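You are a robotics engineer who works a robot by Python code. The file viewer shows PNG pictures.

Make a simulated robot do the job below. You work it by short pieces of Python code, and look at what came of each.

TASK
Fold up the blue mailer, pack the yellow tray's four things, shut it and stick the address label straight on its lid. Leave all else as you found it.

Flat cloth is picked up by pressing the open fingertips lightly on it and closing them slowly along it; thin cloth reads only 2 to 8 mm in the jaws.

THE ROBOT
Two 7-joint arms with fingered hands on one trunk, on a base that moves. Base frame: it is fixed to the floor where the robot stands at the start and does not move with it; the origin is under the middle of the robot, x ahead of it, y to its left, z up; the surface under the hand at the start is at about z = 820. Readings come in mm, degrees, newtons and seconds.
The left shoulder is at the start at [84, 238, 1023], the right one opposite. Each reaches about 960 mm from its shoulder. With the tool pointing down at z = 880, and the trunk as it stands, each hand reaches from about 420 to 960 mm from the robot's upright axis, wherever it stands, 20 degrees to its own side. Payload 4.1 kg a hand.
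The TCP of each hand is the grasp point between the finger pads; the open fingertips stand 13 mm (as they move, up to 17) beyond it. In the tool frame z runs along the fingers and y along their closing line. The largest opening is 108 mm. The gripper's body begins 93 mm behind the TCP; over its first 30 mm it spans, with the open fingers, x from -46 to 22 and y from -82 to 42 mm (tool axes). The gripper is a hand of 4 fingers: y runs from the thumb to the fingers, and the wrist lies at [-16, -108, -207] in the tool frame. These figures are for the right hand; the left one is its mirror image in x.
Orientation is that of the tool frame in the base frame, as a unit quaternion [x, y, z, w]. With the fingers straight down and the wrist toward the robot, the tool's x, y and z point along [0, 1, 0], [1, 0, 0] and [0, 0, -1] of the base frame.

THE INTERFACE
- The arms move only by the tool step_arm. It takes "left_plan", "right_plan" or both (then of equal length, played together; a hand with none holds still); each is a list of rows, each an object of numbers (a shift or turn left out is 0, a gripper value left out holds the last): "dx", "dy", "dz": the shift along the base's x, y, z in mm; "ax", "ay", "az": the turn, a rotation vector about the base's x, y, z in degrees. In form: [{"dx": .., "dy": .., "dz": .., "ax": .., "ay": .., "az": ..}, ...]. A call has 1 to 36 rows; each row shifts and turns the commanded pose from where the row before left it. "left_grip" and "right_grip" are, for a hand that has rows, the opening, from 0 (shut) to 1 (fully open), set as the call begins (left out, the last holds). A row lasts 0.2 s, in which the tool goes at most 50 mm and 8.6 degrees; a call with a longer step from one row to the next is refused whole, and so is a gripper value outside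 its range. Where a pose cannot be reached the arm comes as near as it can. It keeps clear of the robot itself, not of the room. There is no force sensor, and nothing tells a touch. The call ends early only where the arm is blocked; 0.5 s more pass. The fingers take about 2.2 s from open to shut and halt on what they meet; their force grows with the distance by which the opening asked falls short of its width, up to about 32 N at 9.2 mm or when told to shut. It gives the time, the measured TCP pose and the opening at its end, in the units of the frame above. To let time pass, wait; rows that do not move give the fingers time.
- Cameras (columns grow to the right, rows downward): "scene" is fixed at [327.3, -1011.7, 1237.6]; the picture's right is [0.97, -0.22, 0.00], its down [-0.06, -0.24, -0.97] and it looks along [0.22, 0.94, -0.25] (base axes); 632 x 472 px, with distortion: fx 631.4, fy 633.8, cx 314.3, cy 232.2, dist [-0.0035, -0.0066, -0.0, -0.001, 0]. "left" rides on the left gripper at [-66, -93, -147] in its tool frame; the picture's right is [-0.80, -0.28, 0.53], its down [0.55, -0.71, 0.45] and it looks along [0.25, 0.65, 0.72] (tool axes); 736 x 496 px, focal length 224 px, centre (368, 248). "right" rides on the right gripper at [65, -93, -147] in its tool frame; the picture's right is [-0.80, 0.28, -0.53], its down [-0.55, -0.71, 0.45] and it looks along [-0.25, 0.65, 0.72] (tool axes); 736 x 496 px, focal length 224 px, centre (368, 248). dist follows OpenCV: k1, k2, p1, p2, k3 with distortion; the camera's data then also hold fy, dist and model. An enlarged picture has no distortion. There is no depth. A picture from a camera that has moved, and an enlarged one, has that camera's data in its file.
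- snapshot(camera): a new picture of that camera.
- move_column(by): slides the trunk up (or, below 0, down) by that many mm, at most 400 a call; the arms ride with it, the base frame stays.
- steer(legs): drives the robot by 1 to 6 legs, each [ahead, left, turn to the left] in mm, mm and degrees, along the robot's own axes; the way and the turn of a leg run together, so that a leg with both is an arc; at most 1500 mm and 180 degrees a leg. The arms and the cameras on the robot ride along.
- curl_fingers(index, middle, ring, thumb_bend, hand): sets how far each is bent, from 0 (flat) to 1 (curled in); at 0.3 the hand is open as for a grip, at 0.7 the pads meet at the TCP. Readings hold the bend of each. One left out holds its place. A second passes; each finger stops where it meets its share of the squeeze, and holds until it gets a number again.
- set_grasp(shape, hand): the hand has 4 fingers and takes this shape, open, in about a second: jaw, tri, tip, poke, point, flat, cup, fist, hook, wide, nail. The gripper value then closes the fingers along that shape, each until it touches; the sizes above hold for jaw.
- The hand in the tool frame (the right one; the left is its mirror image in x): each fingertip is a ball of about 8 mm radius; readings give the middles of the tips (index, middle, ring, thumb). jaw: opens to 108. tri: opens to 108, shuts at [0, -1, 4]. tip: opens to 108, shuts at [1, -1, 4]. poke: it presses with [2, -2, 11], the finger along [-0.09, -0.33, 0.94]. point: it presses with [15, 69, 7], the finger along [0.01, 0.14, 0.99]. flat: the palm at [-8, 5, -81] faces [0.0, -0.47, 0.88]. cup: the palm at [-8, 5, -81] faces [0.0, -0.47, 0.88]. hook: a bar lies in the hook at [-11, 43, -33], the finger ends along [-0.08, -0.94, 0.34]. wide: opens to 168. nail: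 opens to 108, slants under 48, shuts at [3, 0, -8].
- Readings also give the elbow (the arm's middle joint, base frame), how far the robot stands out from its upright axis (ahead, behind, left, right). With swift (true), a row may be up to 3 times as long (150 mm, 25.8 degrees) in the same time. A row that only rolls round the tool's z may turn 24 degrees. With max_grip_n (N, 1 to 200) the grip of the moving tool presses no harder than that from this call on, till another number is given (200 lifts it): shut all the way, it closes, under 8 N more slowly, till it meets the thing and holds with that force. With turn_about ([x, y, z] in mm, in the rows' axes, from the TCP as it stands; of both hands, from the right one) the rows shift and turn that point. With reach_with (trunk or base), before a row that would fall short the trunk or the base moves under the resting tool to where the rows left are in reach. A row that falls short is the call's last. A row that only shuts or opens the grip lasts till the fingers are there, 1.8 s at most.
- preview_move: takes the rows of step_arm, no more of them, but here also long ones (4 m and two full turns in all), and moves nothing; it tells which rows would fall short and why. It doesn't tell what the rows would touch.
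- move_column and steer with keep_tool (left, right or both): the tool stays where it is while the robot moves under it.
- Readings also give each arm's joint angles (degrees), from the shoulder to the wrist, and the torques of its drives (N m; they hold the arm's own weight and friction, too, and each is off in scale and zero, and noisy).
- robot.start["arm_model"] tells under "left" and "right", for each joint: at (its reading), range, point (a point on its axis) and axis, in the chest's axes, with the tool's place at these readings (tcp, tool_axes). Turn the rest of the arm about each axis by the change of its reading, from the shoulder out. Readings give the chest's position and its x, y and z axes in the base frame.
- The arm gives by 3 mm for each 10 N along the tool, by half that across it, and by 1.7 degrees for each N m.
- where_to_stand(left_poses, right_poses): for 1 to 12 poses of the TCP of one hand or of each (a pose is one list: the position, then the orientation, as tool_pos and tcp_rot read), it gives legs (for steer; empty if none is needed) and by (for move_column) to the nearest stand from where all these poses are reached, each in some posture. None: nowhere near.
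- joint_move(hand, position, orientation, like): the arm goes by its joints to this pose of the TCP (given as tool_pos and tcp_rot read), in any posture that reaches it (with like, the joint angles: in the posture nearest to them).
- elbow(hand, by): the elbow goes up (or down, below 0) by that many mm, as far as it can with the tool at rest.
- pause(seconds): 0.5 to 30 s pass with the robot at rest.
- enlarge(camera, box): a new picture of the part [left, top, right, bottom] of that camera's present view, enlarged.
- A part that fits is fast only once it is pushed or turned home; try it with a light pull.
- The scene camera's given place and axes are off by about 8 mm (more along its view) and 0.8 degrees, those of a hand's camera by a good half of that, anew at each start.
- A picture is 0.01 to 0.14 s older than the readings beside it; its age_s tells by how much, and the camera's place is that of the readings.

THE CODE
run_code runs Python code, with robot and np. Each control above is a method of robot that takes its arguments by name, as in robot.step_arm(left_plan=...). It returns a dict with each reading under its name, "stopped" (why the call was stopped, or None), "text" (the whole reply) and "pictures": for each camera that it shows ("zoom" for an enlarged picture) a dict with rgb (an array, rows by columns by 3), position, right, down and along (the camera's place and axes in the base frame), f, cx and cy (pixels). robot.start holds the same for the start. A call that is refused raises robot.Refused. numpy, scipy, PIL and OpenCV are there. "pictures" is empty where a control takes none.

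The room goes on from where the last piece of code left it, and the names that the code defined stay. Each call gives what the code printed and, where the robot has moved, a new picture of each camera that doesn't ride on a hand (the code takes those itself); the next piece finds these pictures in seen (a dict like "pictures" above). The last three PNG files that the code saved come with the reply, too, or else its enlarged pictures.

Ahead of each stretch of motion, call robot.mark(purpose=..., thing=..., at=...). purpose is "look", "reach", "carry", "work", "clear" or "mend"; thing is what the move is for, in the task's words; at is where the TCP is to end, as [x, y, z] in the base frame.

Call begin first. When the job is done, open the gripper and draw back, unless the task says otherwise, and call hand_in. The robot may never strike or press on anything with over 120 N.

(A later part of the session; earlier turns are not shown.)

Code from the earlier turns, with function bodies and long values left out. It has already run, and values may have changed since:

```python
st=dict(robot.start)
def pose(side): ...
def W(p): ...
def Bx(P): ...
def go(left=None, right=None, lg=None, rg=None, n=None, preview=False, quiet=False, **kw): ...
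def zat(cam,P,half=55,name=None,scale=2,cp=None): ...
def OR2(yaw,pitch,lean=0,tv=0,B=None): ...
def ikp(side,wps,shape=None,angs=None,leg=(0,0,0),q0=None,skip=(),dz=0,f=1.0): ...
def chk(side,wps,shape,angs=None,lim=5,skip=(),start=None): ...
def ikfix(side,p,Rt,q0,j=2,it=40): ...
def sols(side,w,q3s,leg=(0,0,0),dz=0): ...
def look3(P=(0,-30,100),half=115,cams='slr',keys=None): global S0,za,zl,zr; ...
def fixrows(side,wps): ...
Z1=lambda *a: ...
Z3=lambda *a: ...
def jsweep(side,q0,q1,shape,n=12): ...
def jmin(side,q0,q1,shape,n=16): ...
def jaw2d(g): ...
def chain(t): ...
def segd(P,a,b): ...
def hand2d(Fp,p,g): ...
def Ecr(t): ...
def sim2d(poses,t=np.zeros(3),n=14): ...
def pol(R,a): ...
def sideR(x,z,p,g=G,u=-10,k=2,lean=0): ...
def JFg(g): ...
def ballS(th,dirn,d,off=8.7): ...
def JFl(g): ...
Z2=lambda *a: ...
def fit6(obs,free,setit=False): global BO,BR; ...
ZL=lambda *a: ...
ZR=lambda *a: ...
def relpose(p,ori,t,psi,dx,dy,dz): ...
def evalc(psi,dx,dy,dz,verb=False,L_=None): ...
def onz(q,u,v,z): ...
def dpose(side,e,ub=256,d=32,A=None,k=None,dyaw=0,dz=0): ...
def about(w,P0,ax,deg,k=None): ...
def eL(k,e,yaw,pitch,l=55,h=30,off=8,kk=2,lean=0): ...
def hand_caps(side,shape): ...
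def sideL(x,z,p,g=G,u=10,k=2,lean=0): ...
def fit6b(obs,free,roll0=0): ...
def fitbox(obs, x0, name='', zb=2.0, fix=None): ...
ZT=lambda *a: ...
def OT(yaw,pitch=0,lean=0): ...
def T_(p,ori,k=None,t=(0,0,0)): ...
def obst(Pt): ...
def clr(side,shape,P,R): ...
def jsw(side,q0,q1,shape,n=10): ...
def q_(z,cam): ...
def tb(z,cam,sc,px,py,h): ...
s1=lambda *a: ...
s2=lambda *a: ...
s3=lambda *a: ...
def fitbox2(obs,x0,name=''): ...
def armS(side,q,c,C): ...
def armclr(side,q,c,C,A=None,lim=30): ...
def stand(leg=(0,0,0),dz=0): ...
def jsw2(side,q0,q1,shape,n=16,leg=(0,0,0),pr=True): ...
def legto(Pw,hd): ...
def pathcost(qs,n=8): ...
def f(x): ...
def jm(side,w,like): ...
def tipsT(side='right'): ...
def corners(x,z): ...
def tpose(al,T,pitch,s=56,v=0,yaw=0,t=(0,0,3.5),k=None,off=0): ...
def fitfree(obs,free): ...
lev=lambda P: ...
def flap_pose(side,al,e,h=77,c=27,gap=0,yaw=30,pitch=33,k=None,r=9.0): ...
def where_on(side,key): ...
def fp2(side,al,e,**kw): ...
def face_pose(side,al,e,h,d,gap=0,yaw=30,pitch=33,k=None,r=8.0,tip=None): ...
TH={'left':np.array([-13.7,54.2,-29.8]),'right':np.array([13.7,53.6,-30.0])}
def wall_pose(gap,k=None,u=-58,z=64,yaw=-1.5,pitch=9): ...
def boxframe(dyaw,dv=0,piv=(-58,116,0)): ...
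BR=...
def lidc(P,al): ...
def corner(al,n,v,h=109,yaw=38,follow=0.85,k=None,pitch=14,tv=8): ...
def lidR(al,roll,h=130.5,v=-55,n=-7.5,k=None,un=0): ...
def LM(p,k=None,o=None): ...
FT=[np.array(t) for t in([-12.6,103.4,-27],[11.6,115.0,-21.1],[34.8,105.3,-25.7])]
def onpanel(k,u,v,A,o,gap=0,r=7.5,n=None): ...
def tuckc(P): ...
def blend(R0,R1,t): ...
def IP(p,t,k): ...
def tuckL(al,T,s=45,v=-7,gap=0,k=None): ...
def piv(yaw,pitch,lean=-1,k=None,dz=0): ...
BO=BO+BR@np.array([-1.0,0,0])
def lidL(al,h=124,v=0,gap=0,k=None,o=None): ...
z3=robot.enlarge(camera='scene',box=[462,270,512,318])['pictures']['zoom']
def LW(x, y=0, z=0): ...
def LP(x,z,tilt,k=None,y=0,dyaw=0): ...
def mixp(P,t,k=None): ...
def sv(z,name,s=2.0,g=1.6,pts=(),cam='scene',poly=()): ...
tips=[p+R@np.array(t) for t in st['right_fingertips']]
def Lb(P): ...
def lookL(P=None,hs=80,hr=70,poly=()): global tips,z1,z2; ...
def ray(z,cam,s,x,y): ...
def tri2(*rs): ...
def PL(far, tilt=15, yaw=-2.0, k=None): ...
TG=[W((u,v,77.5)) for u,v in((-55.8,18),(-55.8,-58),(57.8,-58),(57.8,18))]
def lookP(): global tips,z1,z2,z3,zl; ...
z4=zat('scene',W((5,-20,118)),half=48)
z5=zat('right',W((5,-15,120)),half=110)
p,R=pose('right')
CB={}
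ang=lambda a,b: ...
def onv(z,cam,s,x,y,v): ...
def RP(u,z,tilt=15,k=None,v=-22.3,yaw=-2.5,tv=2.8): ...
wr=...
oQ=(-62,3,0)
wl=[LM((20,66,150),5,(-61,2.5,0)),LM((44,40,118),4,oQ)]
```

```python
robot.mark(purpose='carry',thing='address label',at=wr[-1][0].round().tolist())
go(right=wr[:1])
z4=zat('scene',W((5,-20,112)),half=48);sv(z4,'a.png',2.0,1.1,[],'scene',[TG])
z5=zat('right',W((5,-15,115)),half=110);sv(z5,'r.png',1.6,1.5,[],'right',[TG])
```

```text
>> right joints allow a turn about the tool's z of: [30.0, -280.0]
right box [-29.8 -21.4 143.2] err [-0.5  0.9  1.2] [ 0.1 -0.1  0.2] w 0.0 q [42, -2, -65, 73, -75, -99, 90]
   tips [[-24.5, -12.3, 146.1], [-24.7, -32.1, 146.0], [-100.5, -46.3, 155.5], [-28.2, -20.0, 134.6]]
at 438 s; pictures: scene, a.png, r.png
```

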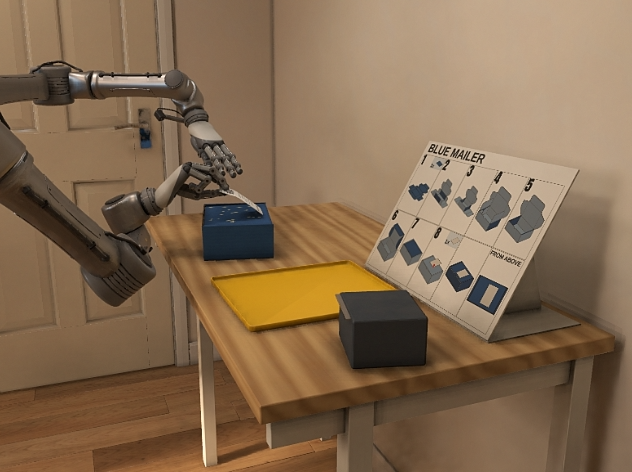

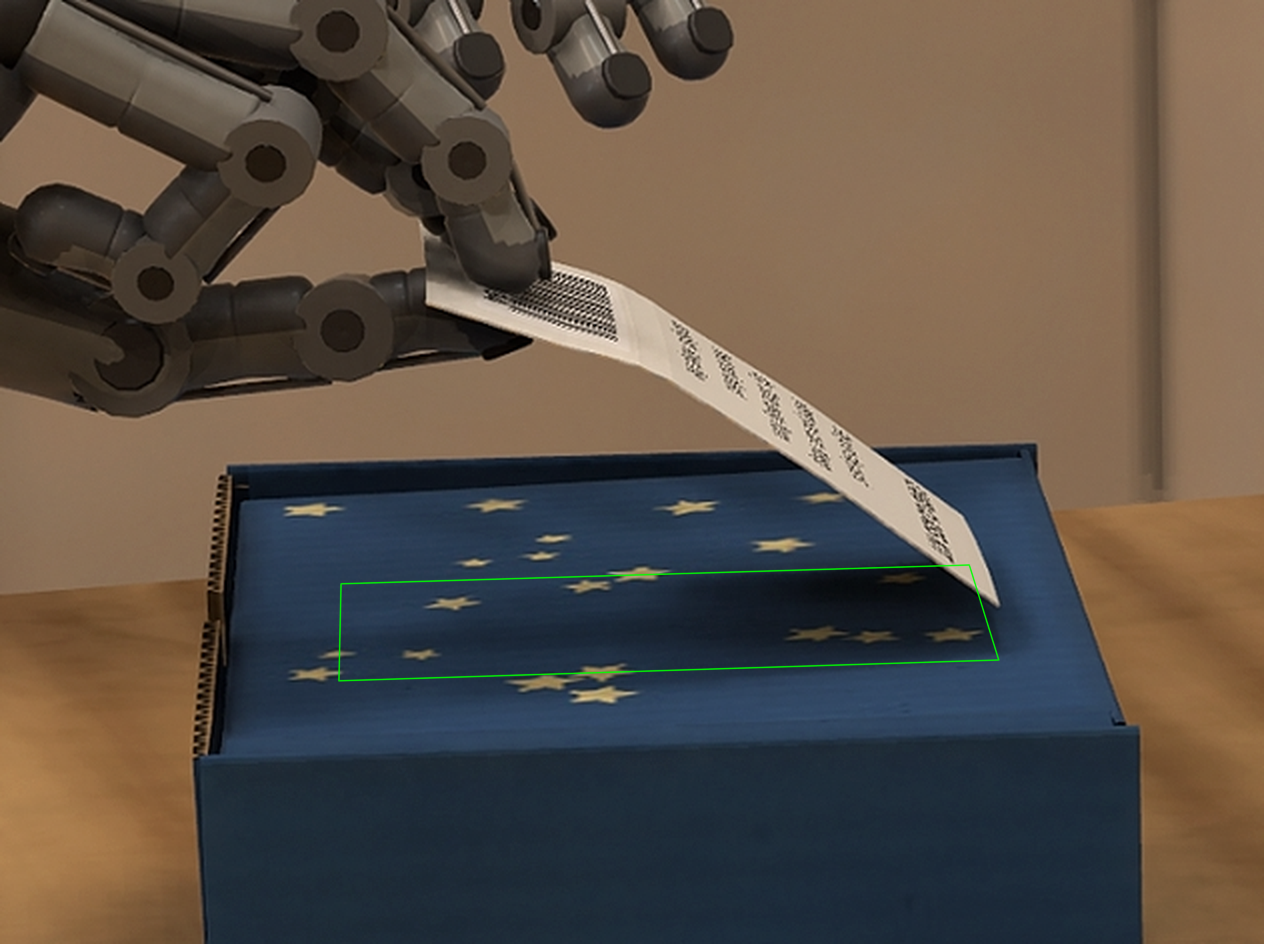

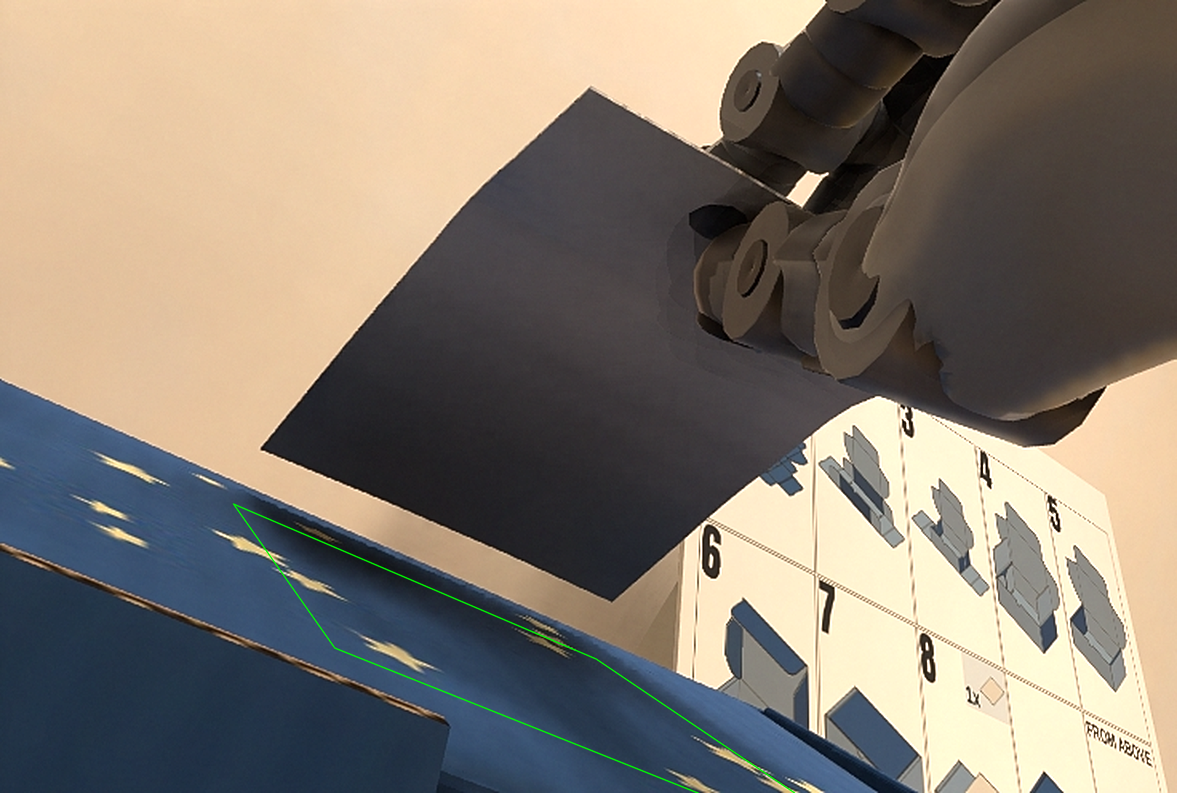

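```python
for n,rs in dict(NL=[ray(z5,'right',1.6,591,87),ray(z4,'scene',2,417,218)],FL=[ray(z5,'right',1.6,261,448),ray(z4,'scene',2,964,516)],FR=[ray(z5,'right',1.6,612,601),ray(z4,'scene',2,999,606)]).items():
    P,e=tri2(*rs);CB[n]=Bx(P);print(n,CB[n].round(1),round(e,1))
CB['NR']=onv(z4,'scene',2,427,303,CB['NL'][1]-75.3);print(CB['NR'].round(1))
print('left edge',ang('NL','FL'),'far',ang('FR','FL')-90,'near',ang('NR','NL')-90)
```

```text
NL [-39.7  17.7 144.3] 0.0
FL [57.2 18.6 86.9] 0.4
FR [ 58.3 -56.8  87.3] 0.5
[-38.4 -57.6 143.1]
left edge 0.5461740204374077 far 0.8259183713928877 near 1.0347607431653785
at 438 s; pictures: none, as the robot has not moved
```

```python
Y=-3.2
wr=[RP(-29.3,134.6,k=2,yaw=Y),RP(-35.0,124.3,k=2,yaw=Y),RP(-38.9,114.3,k=2,yaw=Y),RP(-41.1,107.3,15.5,k=1,yaw=Y),RP(-42.3,102,16.5,k=2,yaw=Y)]
robot.mark(purpose='carry',thing='address label',at=wr[-1][0].round().tolist())
go(left=wl,right=wr)
def lookQ(hl=110):
    global z4,z5,z3
    z4=zat('scene',W((0,-20,92)),half=52);sv(z4,'a.png',2.0,1.1,[],'scene',[TG])
    z5=zat('right',W((-10,-15,92)),half=95);sv(z5,'r.png',1.6,1.5,[],'right',[TG])
    z3=zat('left',W((0,-20,85)),half=hl);sv(z3,'l.png',1.6,1.2,[],'left',[TG])
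lookQ()
```

```text
>> left joints allow a turn about the tool's z of: [70.0, -210.0]
  >> right joints allow a turn about the tool's z of: [30.0, -280.0]
left box [-21.  133.2  91.3] err [-1.4 -1.8  0.4] [-0.1  0.   0.1] w 103.8 q [72, 54, -66, 80, 118, -62, -54]
   tips [[15.4, 37.5, 123.4], [42.4, 38.0, 118.1], [58.5, 58.7, 123.3], [-9.0, 80.6, 124.9]]
right box [-42.1 -23.5 102.2] err [ 0.2 -1.2  1.2] [-0. -0.  0.] w 0.0 q [43, -1, -73, 69, -69, -105, 96]
   tips [[-36.6, -14.5, 104.9], [-37.1, -34.4, 104.9], [-112.8, -47.5, 116.5], [-40.7, -22.2, 93.5]]
at 441 s; pictures: scene, a.png, r.png, l.png
```

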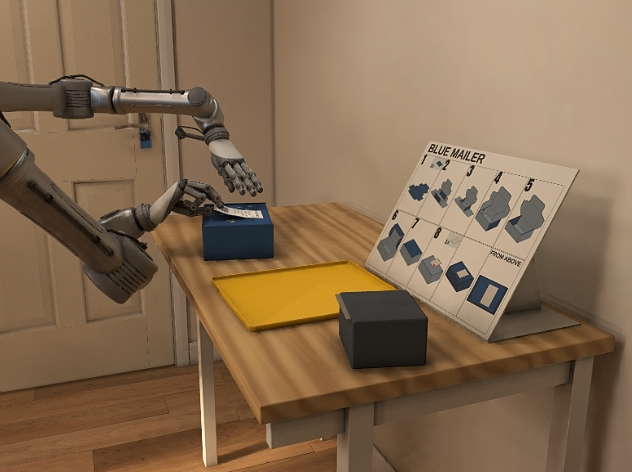

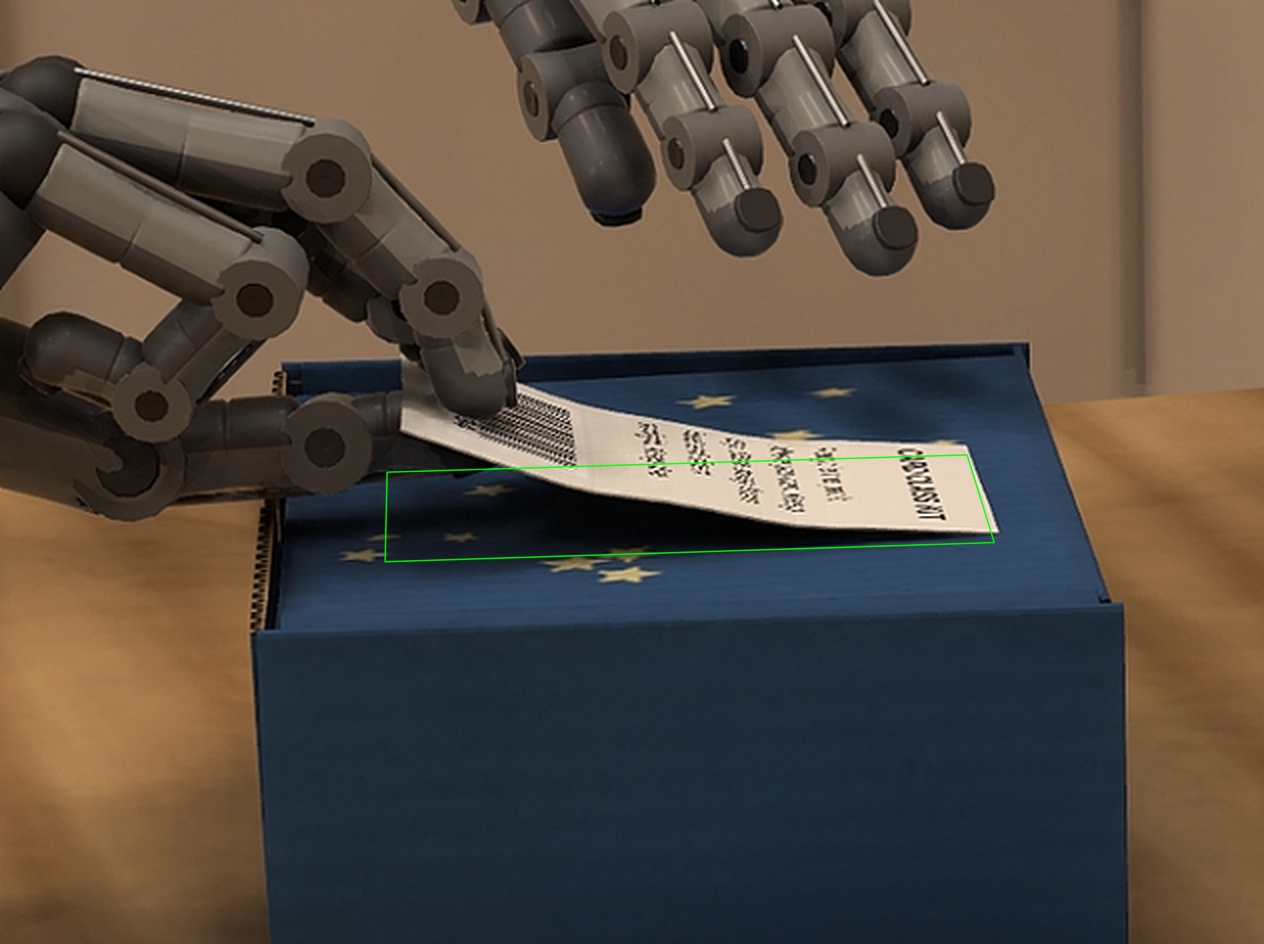

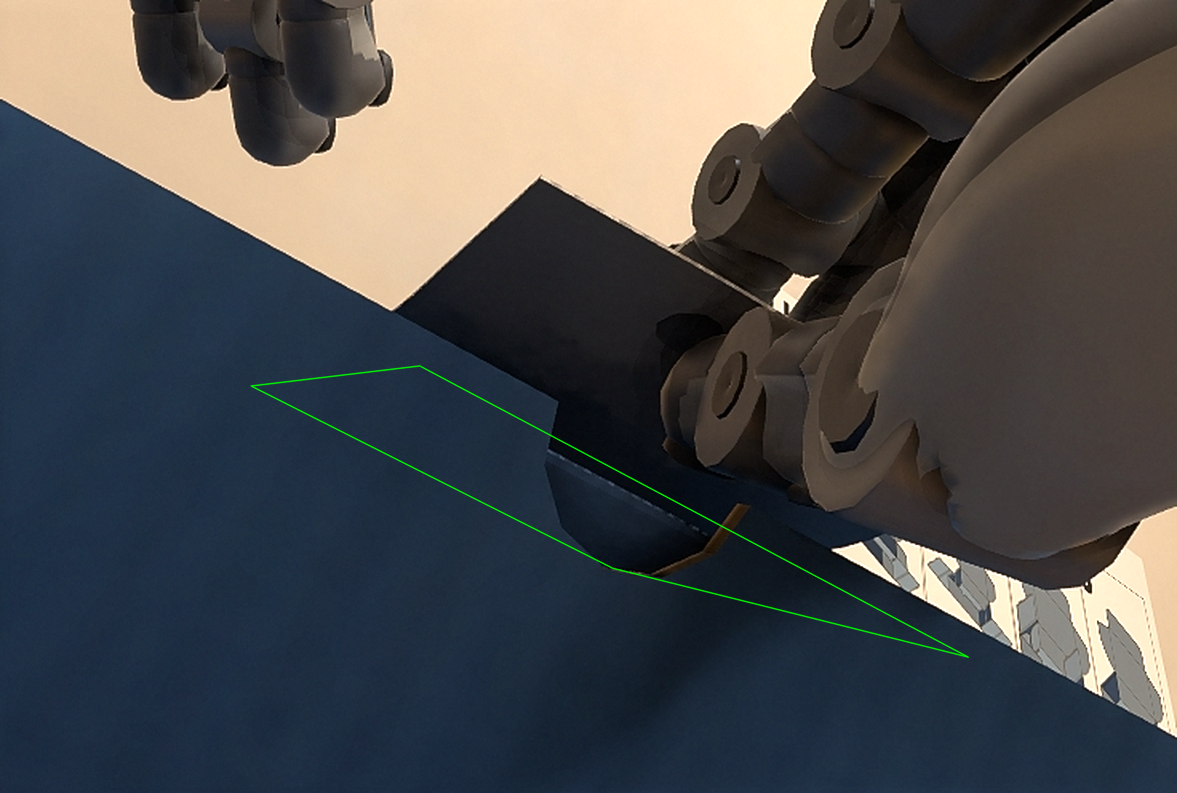

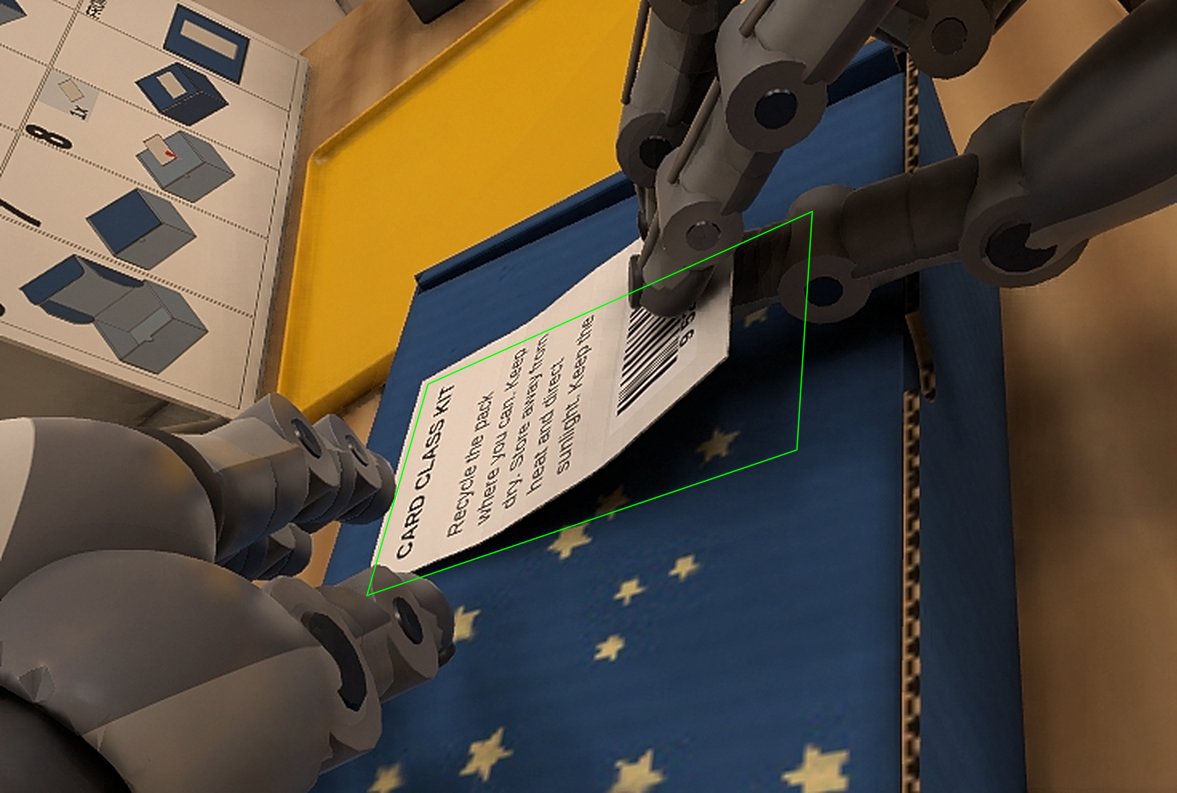

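```python
for n,rs in dict(NL=[ray(z5,'right',1.6,540,177),ray(z4,'scene',2,401,357),ray(z3,'left',1.6,728,356)],FR=[ray(z3,'left',1.6,421,378),ray(z4,'scene',2,998,532)]).items():
    P,e=tri2(*rs);CB[n]=Bx(P);print(n,CB[n].round(1),round(e,1))
CB['NR']=onv(z4,'scene',2,401,431,CB['NL'][1]-75.3);CB['FL']=onv(z4,'scene',2,967,446,CB['FR'][1]+75.3);print(CB)
print('left edge',ang('NL','FL'),'far',ang('FR','FL')-90,'near',ang('NR','NL')-90)
def onzb(z,cam,s,x,y,zz):
    o,d=ray(z,cam,s,x,y);return Bx(o+d*(820.5+zz-o[2])/d[2]).round(1)
print(onzb(z3,'left',1.6,416,571,79.5),onzb(z3,'left',1.6,372,565,79.5),onzb(z3,'left',1.6,421,378,79.5))
print('rim',onzb(z3,'left',1.6,416,277,79),onzb(z3,'left',1.6,888,38,79),'front',onzb(z3,'left',1.6,911,60,79),onzb(z3,'left',1.6,911,780,79))
```

```text
NL [-52.3  15.2 101.7] 0.8
FR [ 58.7 -58.6  79.6] 0.0
{'NL': array([-52.33664523,  15.24051549, 101.69779503]), 'FL': array([57.92068077, 16.74494326, 79.51239095]), 'FR': array([ 58.67139257, -58.55505674,  79.57348784]), 'NR': array([-51.77157385, -60.05948451, 102.75794609])}
left edge 0.781735025122885 far 0.5711977799786183 near 0.4299548127927153
[40.2 17.9 79.5] [56.5 10.3 79.5] [ 58.7 -58.7  79.5]
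rim [  75.4 -113.2   79. ] [ -73.6 -111.3   79. ] front [-79.2 -96.8  79. ] [-79.   99.7  79. ]
at 441 s; pictures: none, as the robot has not moved
```

```python
wl=[LM((44,-4,104),2,oQ),LM((44,-19,92),1,oQ),LM((44,-19,87),1,oQ),LM((44,-19,83),2,oQ)]
robot.mark(purpose='work',thing='address label',at=wl[-1][0].round().tolist())
go(left=fixrows('left',wl))
lookQ()
```

```text
>> left joints allow a turn about the tool's z of: [130.0, -190.0]
left box [-19.6  75.8  56.8] err [ 0.1 -0.2  0.9] [-0.4 -0.2  0.1] w 103.8 q [70, 52, -69, 87, 113, -54, -47]
   tips [[16.8, -19.7, 89.6], [44.6, -20.4, 85.9], [59.9, 1.5, 89.4], [-7.2, 24.4, 89.9]]
at 442 s; pictures: scene, a.png, r.png, l.png
```

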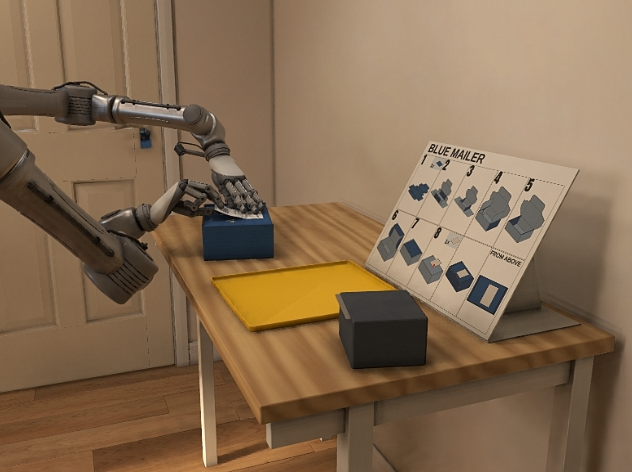

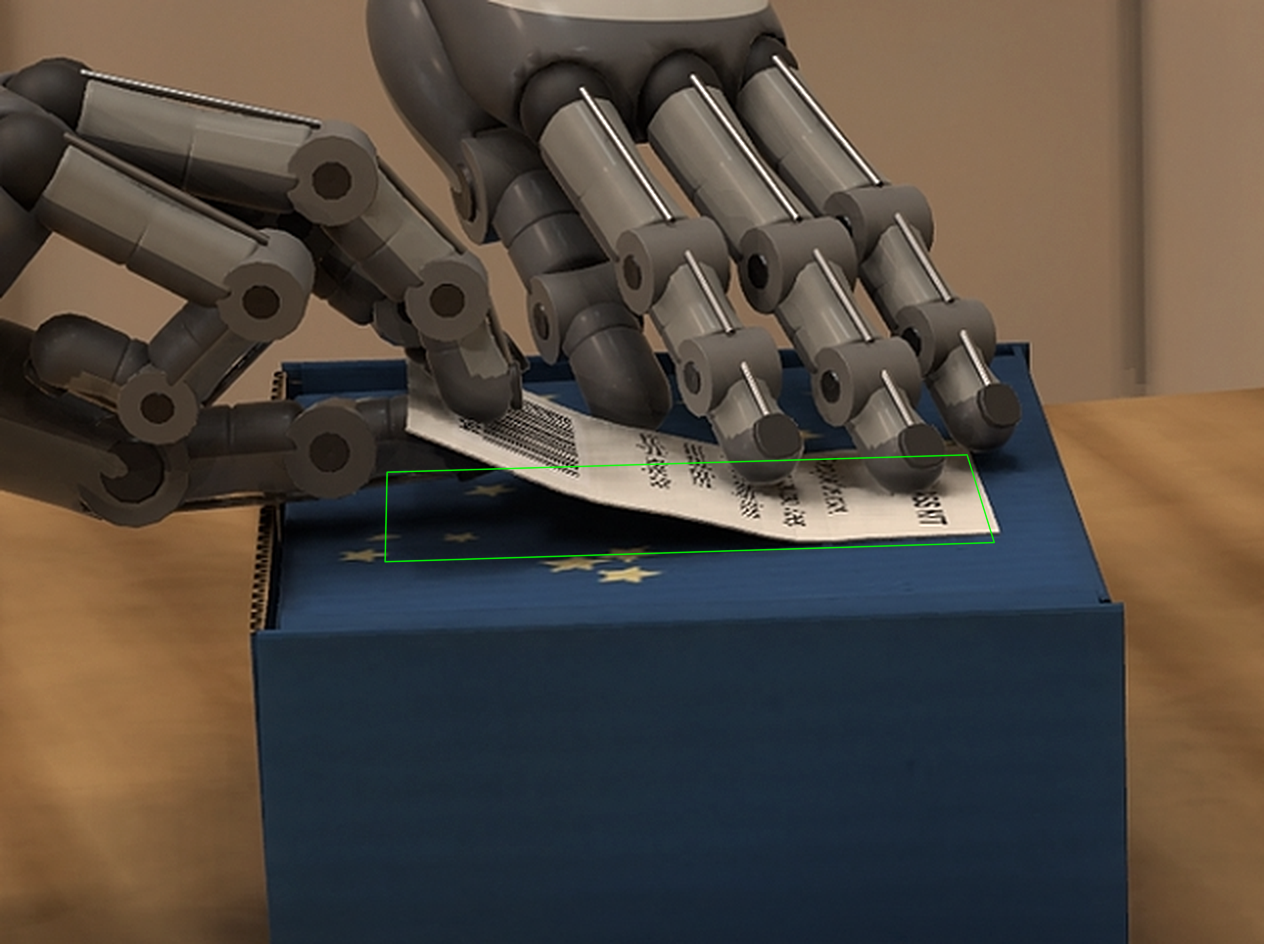

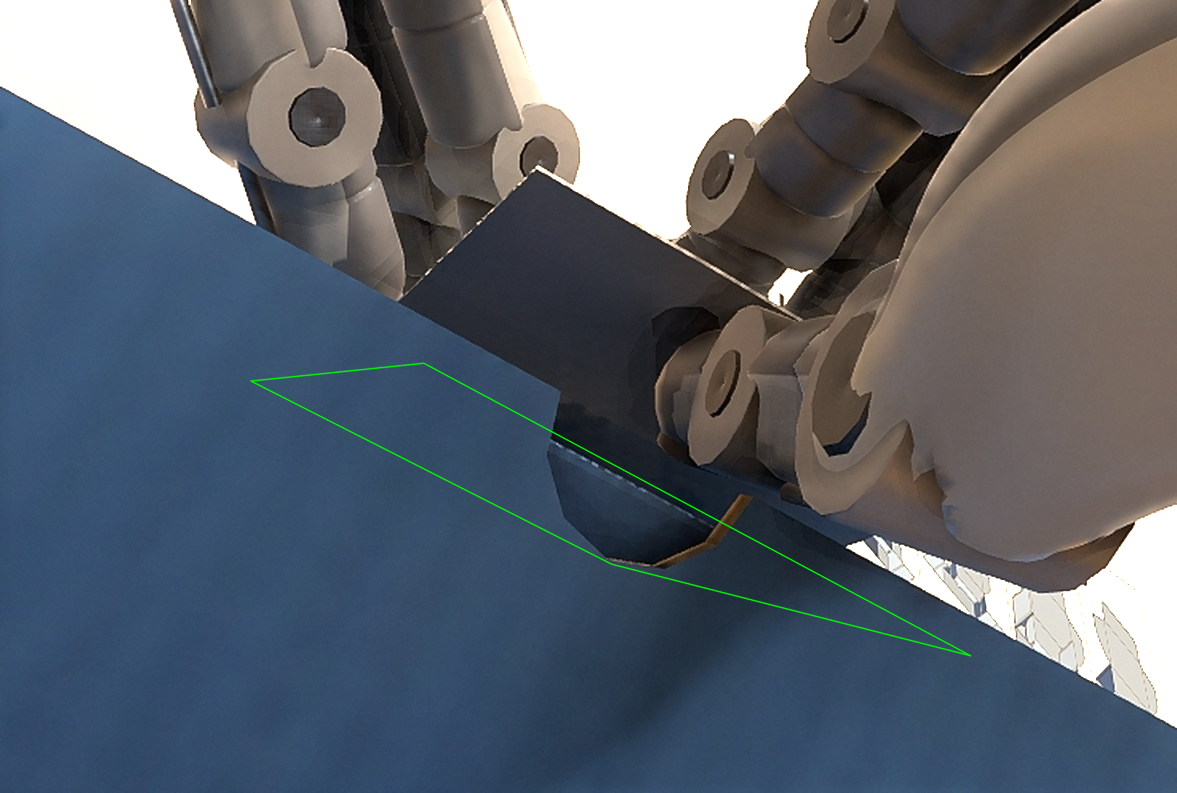

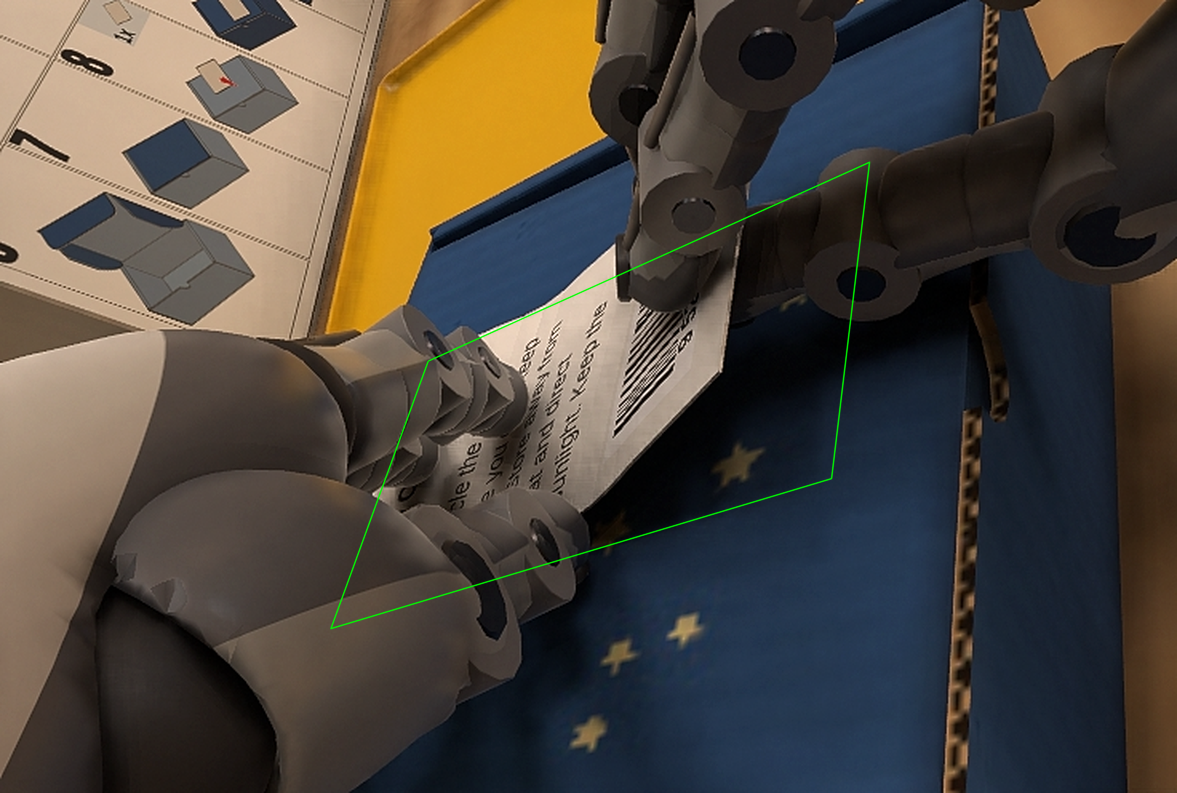

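```python
wr=[RP(-42.5,104.5,17,k=2,yaw=Y),RP(-50,106,17,k=2,yaw=Y),RP(-72,108,17,k=2,yaw=Y),RP(-100,116,18,k=1,yaw=Y)]
robot.mark(purpose='clear',thing='address label',at=wr[-1][0].round().tolist())
go(right=wr,rg=0.1)
lookQ()
```

```text
>> right joints allow a turn about the tool's z of: [20.0, -260.0]
right box [-99.2 -21.8 116.3] err [0.8 0.5 1.3] [-0. -0.  0.] w 11.9 q [46, -3, -80, 76, -64, -115, 91]
   tips [[-90.5, -13.2, 126.7], [-91.9, -32.7, 126.7], [-160.3, -46.0, 126.3], [-100.5, -21.0, 98.8]]
at 445 s; pictures: scene, a.png, r.png, l.png
```

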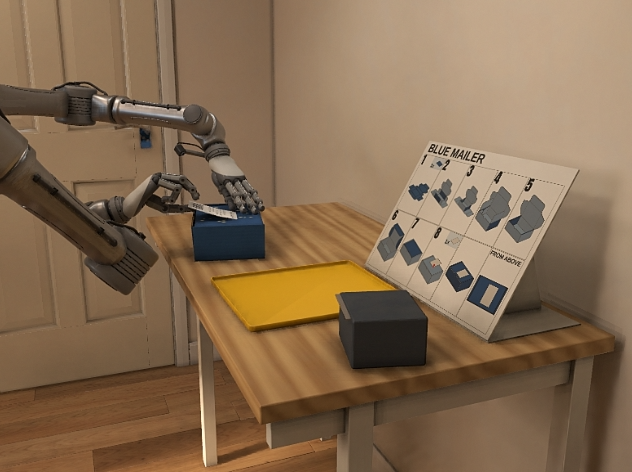

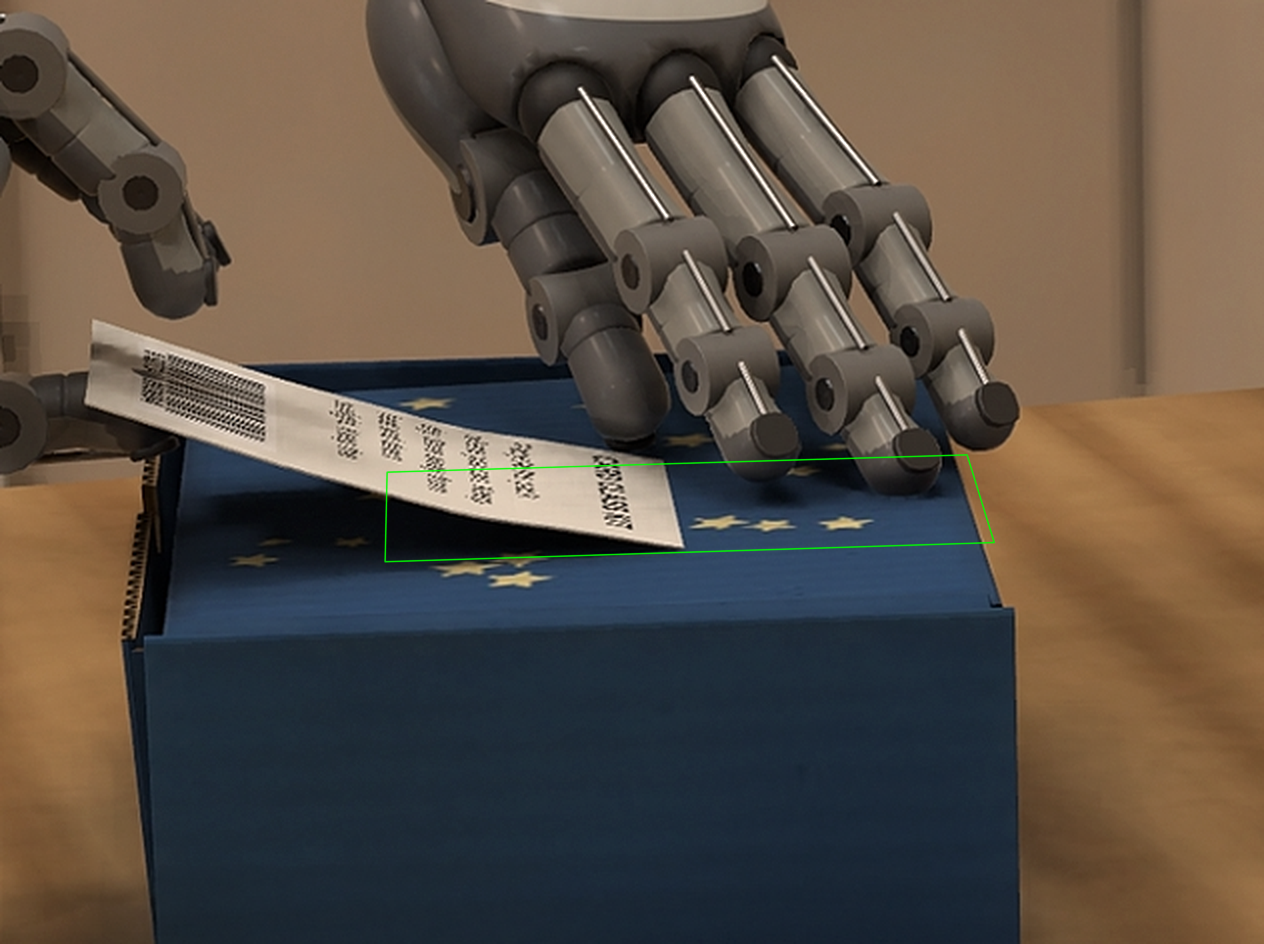

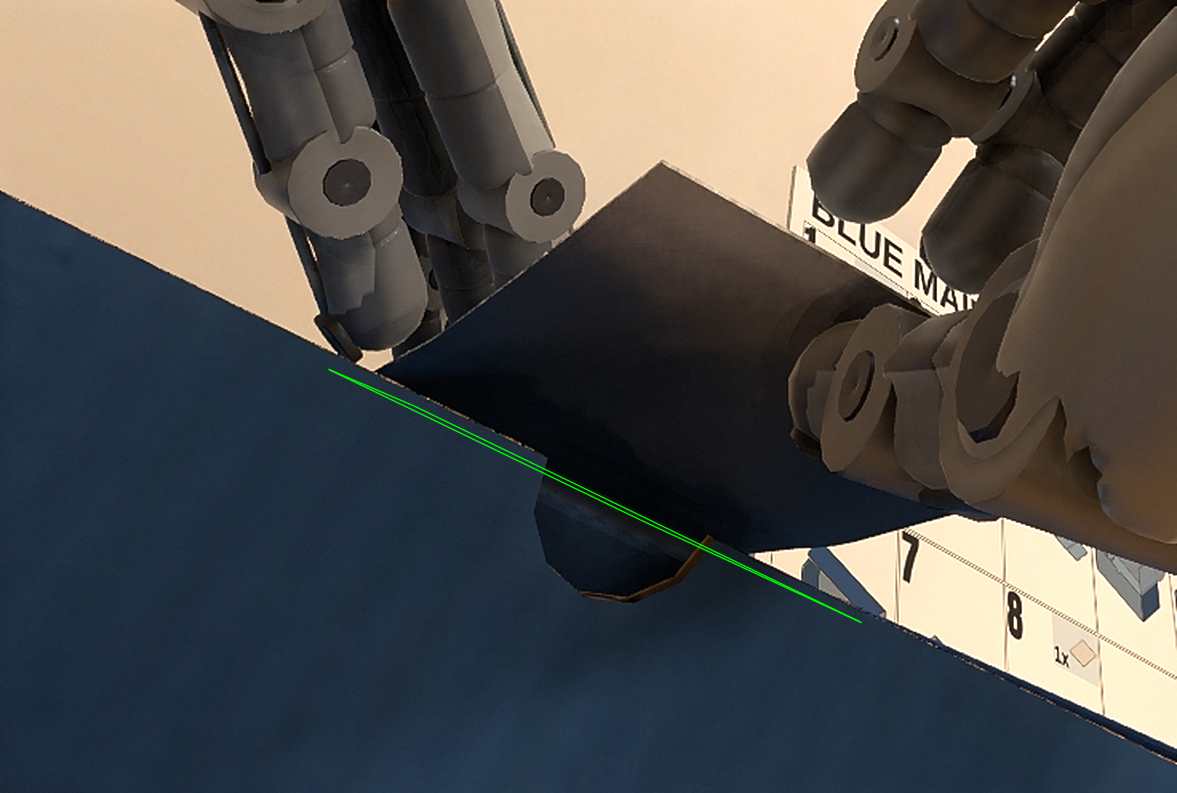

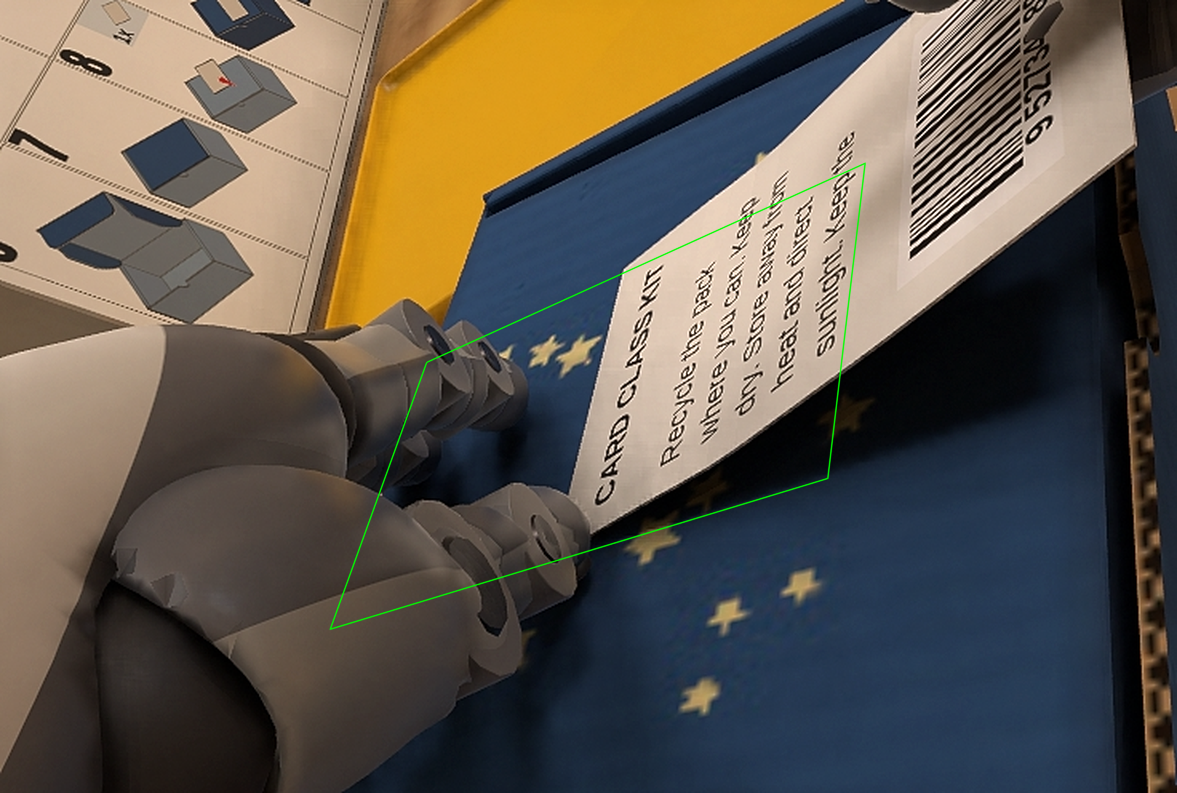

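```python
p,R=pose('right');tips=[p+R@np.array(t) for t in st['right_fingertips']];print(st['right_fingertips'])
z6=zat('scene',tips[3]+BR@np.array([8,0,3]),half=28);sv(z6,'a.png',2.0,1.5,tips,'scene')
z7=zat('left',tips[3]+BR@np.array([8,0,3]),half=50);sv(z7,'l.png',1.6,1.5,tips,'left')
z8=zat('right',tips[3]+BR@np.array([0,5,3]),half=32);sv(z8,'r.png',1.6,2.2,tips,'right')
for n,rs in dict(NL=[ray(z5,'right',1.6,662,160),ray(z4,'scene',2,92,320),ray(z3,'left',1.6,1136,146)],FR=[ray(z3,'left',1.6,623,270),ray(z4,'scene',2,683,547)]).items():
    P,e=tri2(*rs);CB[n]=Bx(P);print(n,CB[n].round(1),round(e,1))
CB['NR']=onv(z4,'scene',2,86,404,CB['NL'][1]-75.3);CB['FL']=onv(z4,'scene',2,664,460,CB['FR'][1]+75.3);print(CB)
print('left edge',ang('NL','FL'),'far',ang('FR','FL')-90,'near',ang('NR','NL')-90)
for xy in((86,404),(180,436),(280,466),(380,495),(480,517),(580,533),(683,547)): print(onv(z4,'scene',2,*xy,-59).round(1))
print(Bx(tips[3]))
```

```text
[[9.6, 12.0, 4.7], [-9.9, 12.8, 4.1], [-27.0, -7.8, -60.3], [-0.1, -17.1, 4.1]]
NL [-110.9   16.6  110.4] 0.7
FR [ -0.5 -57.7  78.3] 0.2
{'NL': array([-110.88804553,   16.62858214,  110.38381955]), 'FL': array([-1.68003015, 17.56013142, 78.32460366]), 'FR': array([ -0.51653508, -57.73986858,  78.27690194]), 'NR': array([-108.97592153,  -58.67141786,  109.279992  ])}
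left edge 0.4887237194500753 far 0.8852331041508563 near 1.454622789997913
[-109.   -59.   109.4]
[-92.2 -59.  102.8]
[-74.2 -59.   96.6]
[-56.1 -59.   90.5]
[-37.8 -59.   85.7]
[-19.4 -59.   82. ]
[ -0.4 -59.   78.7]
[-100.54317408  -21.00734359   98.78805004]
at 445 s; pictures: a.png, l.png, r.png
```

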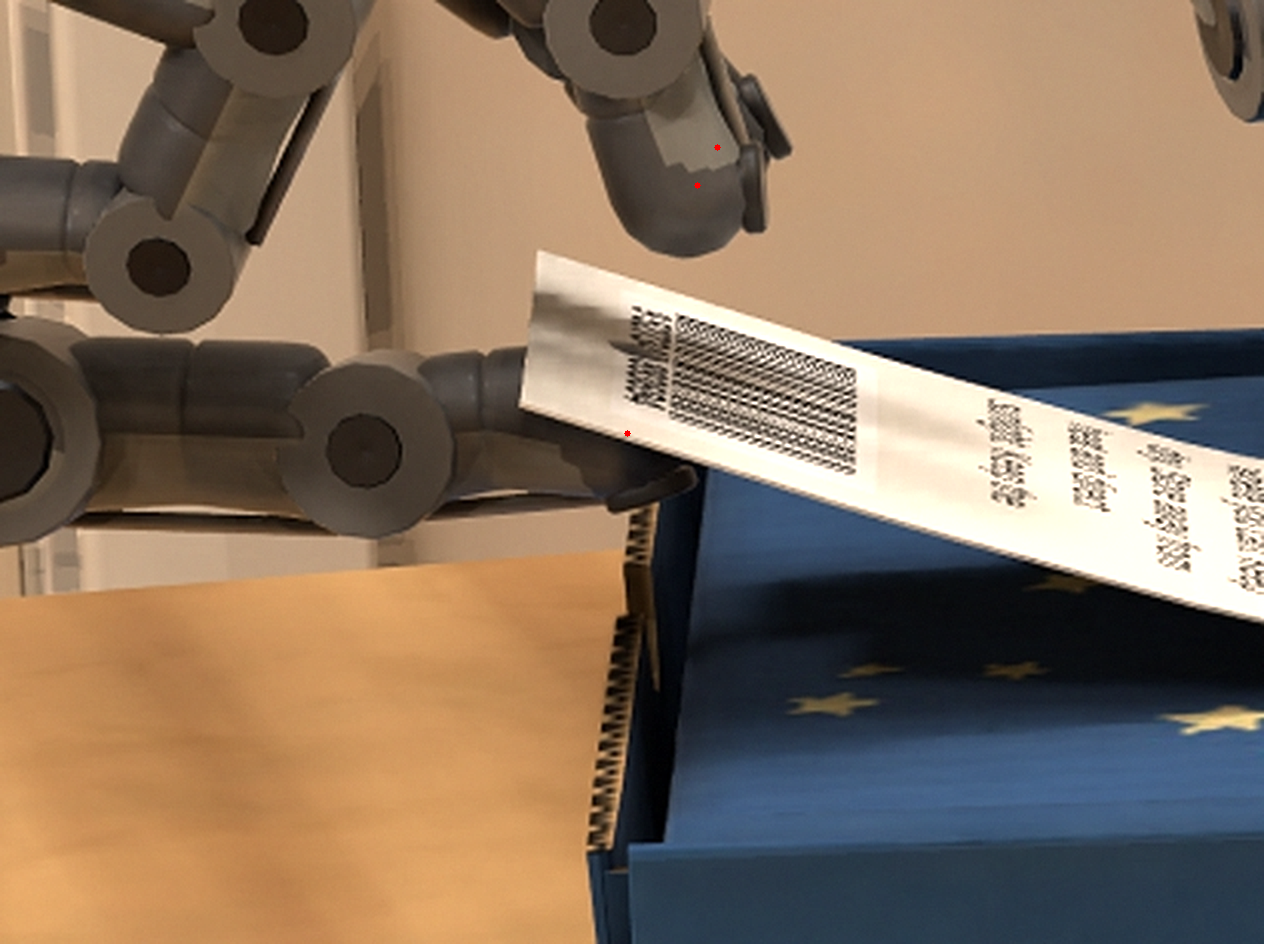

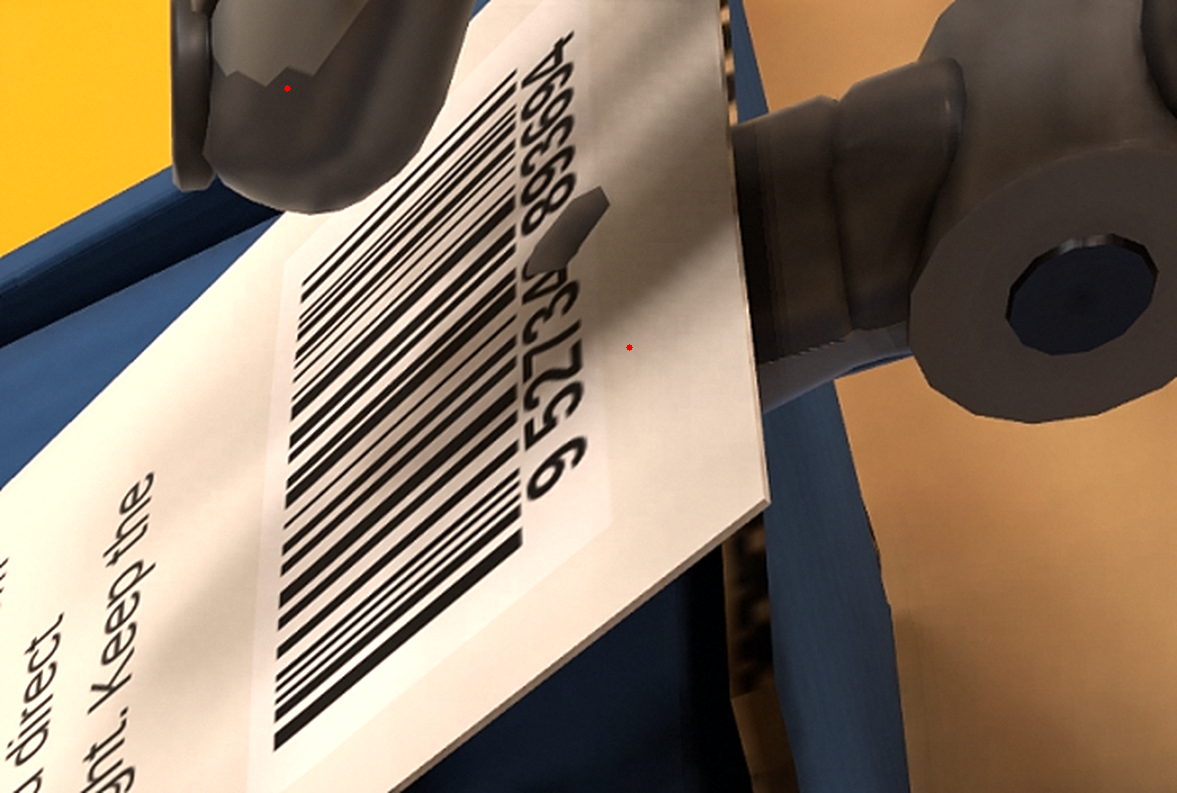

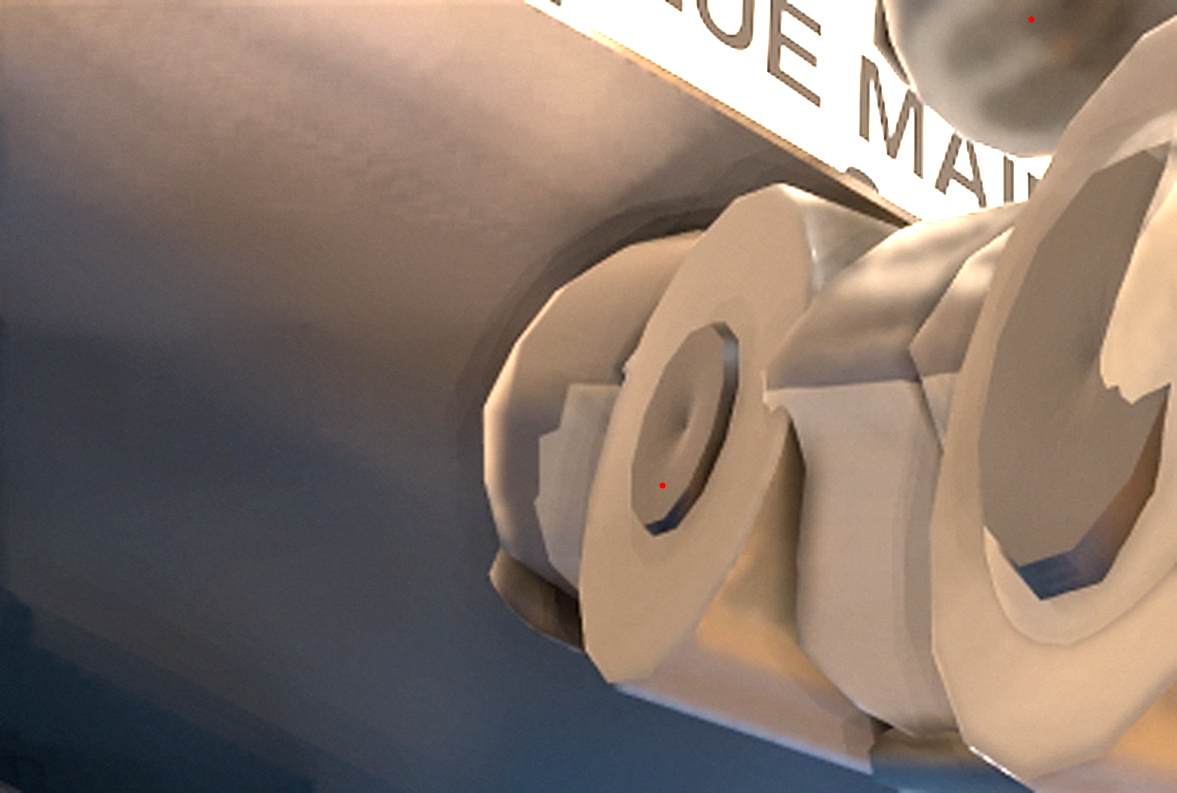

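```python
BO_old,BR_old=BO.copy(),BR.copy()
look3((-20,-10,70),120,'slr',keys=[])
```

```text
at 445 s; pictures: a.png, r.png, l.png
```

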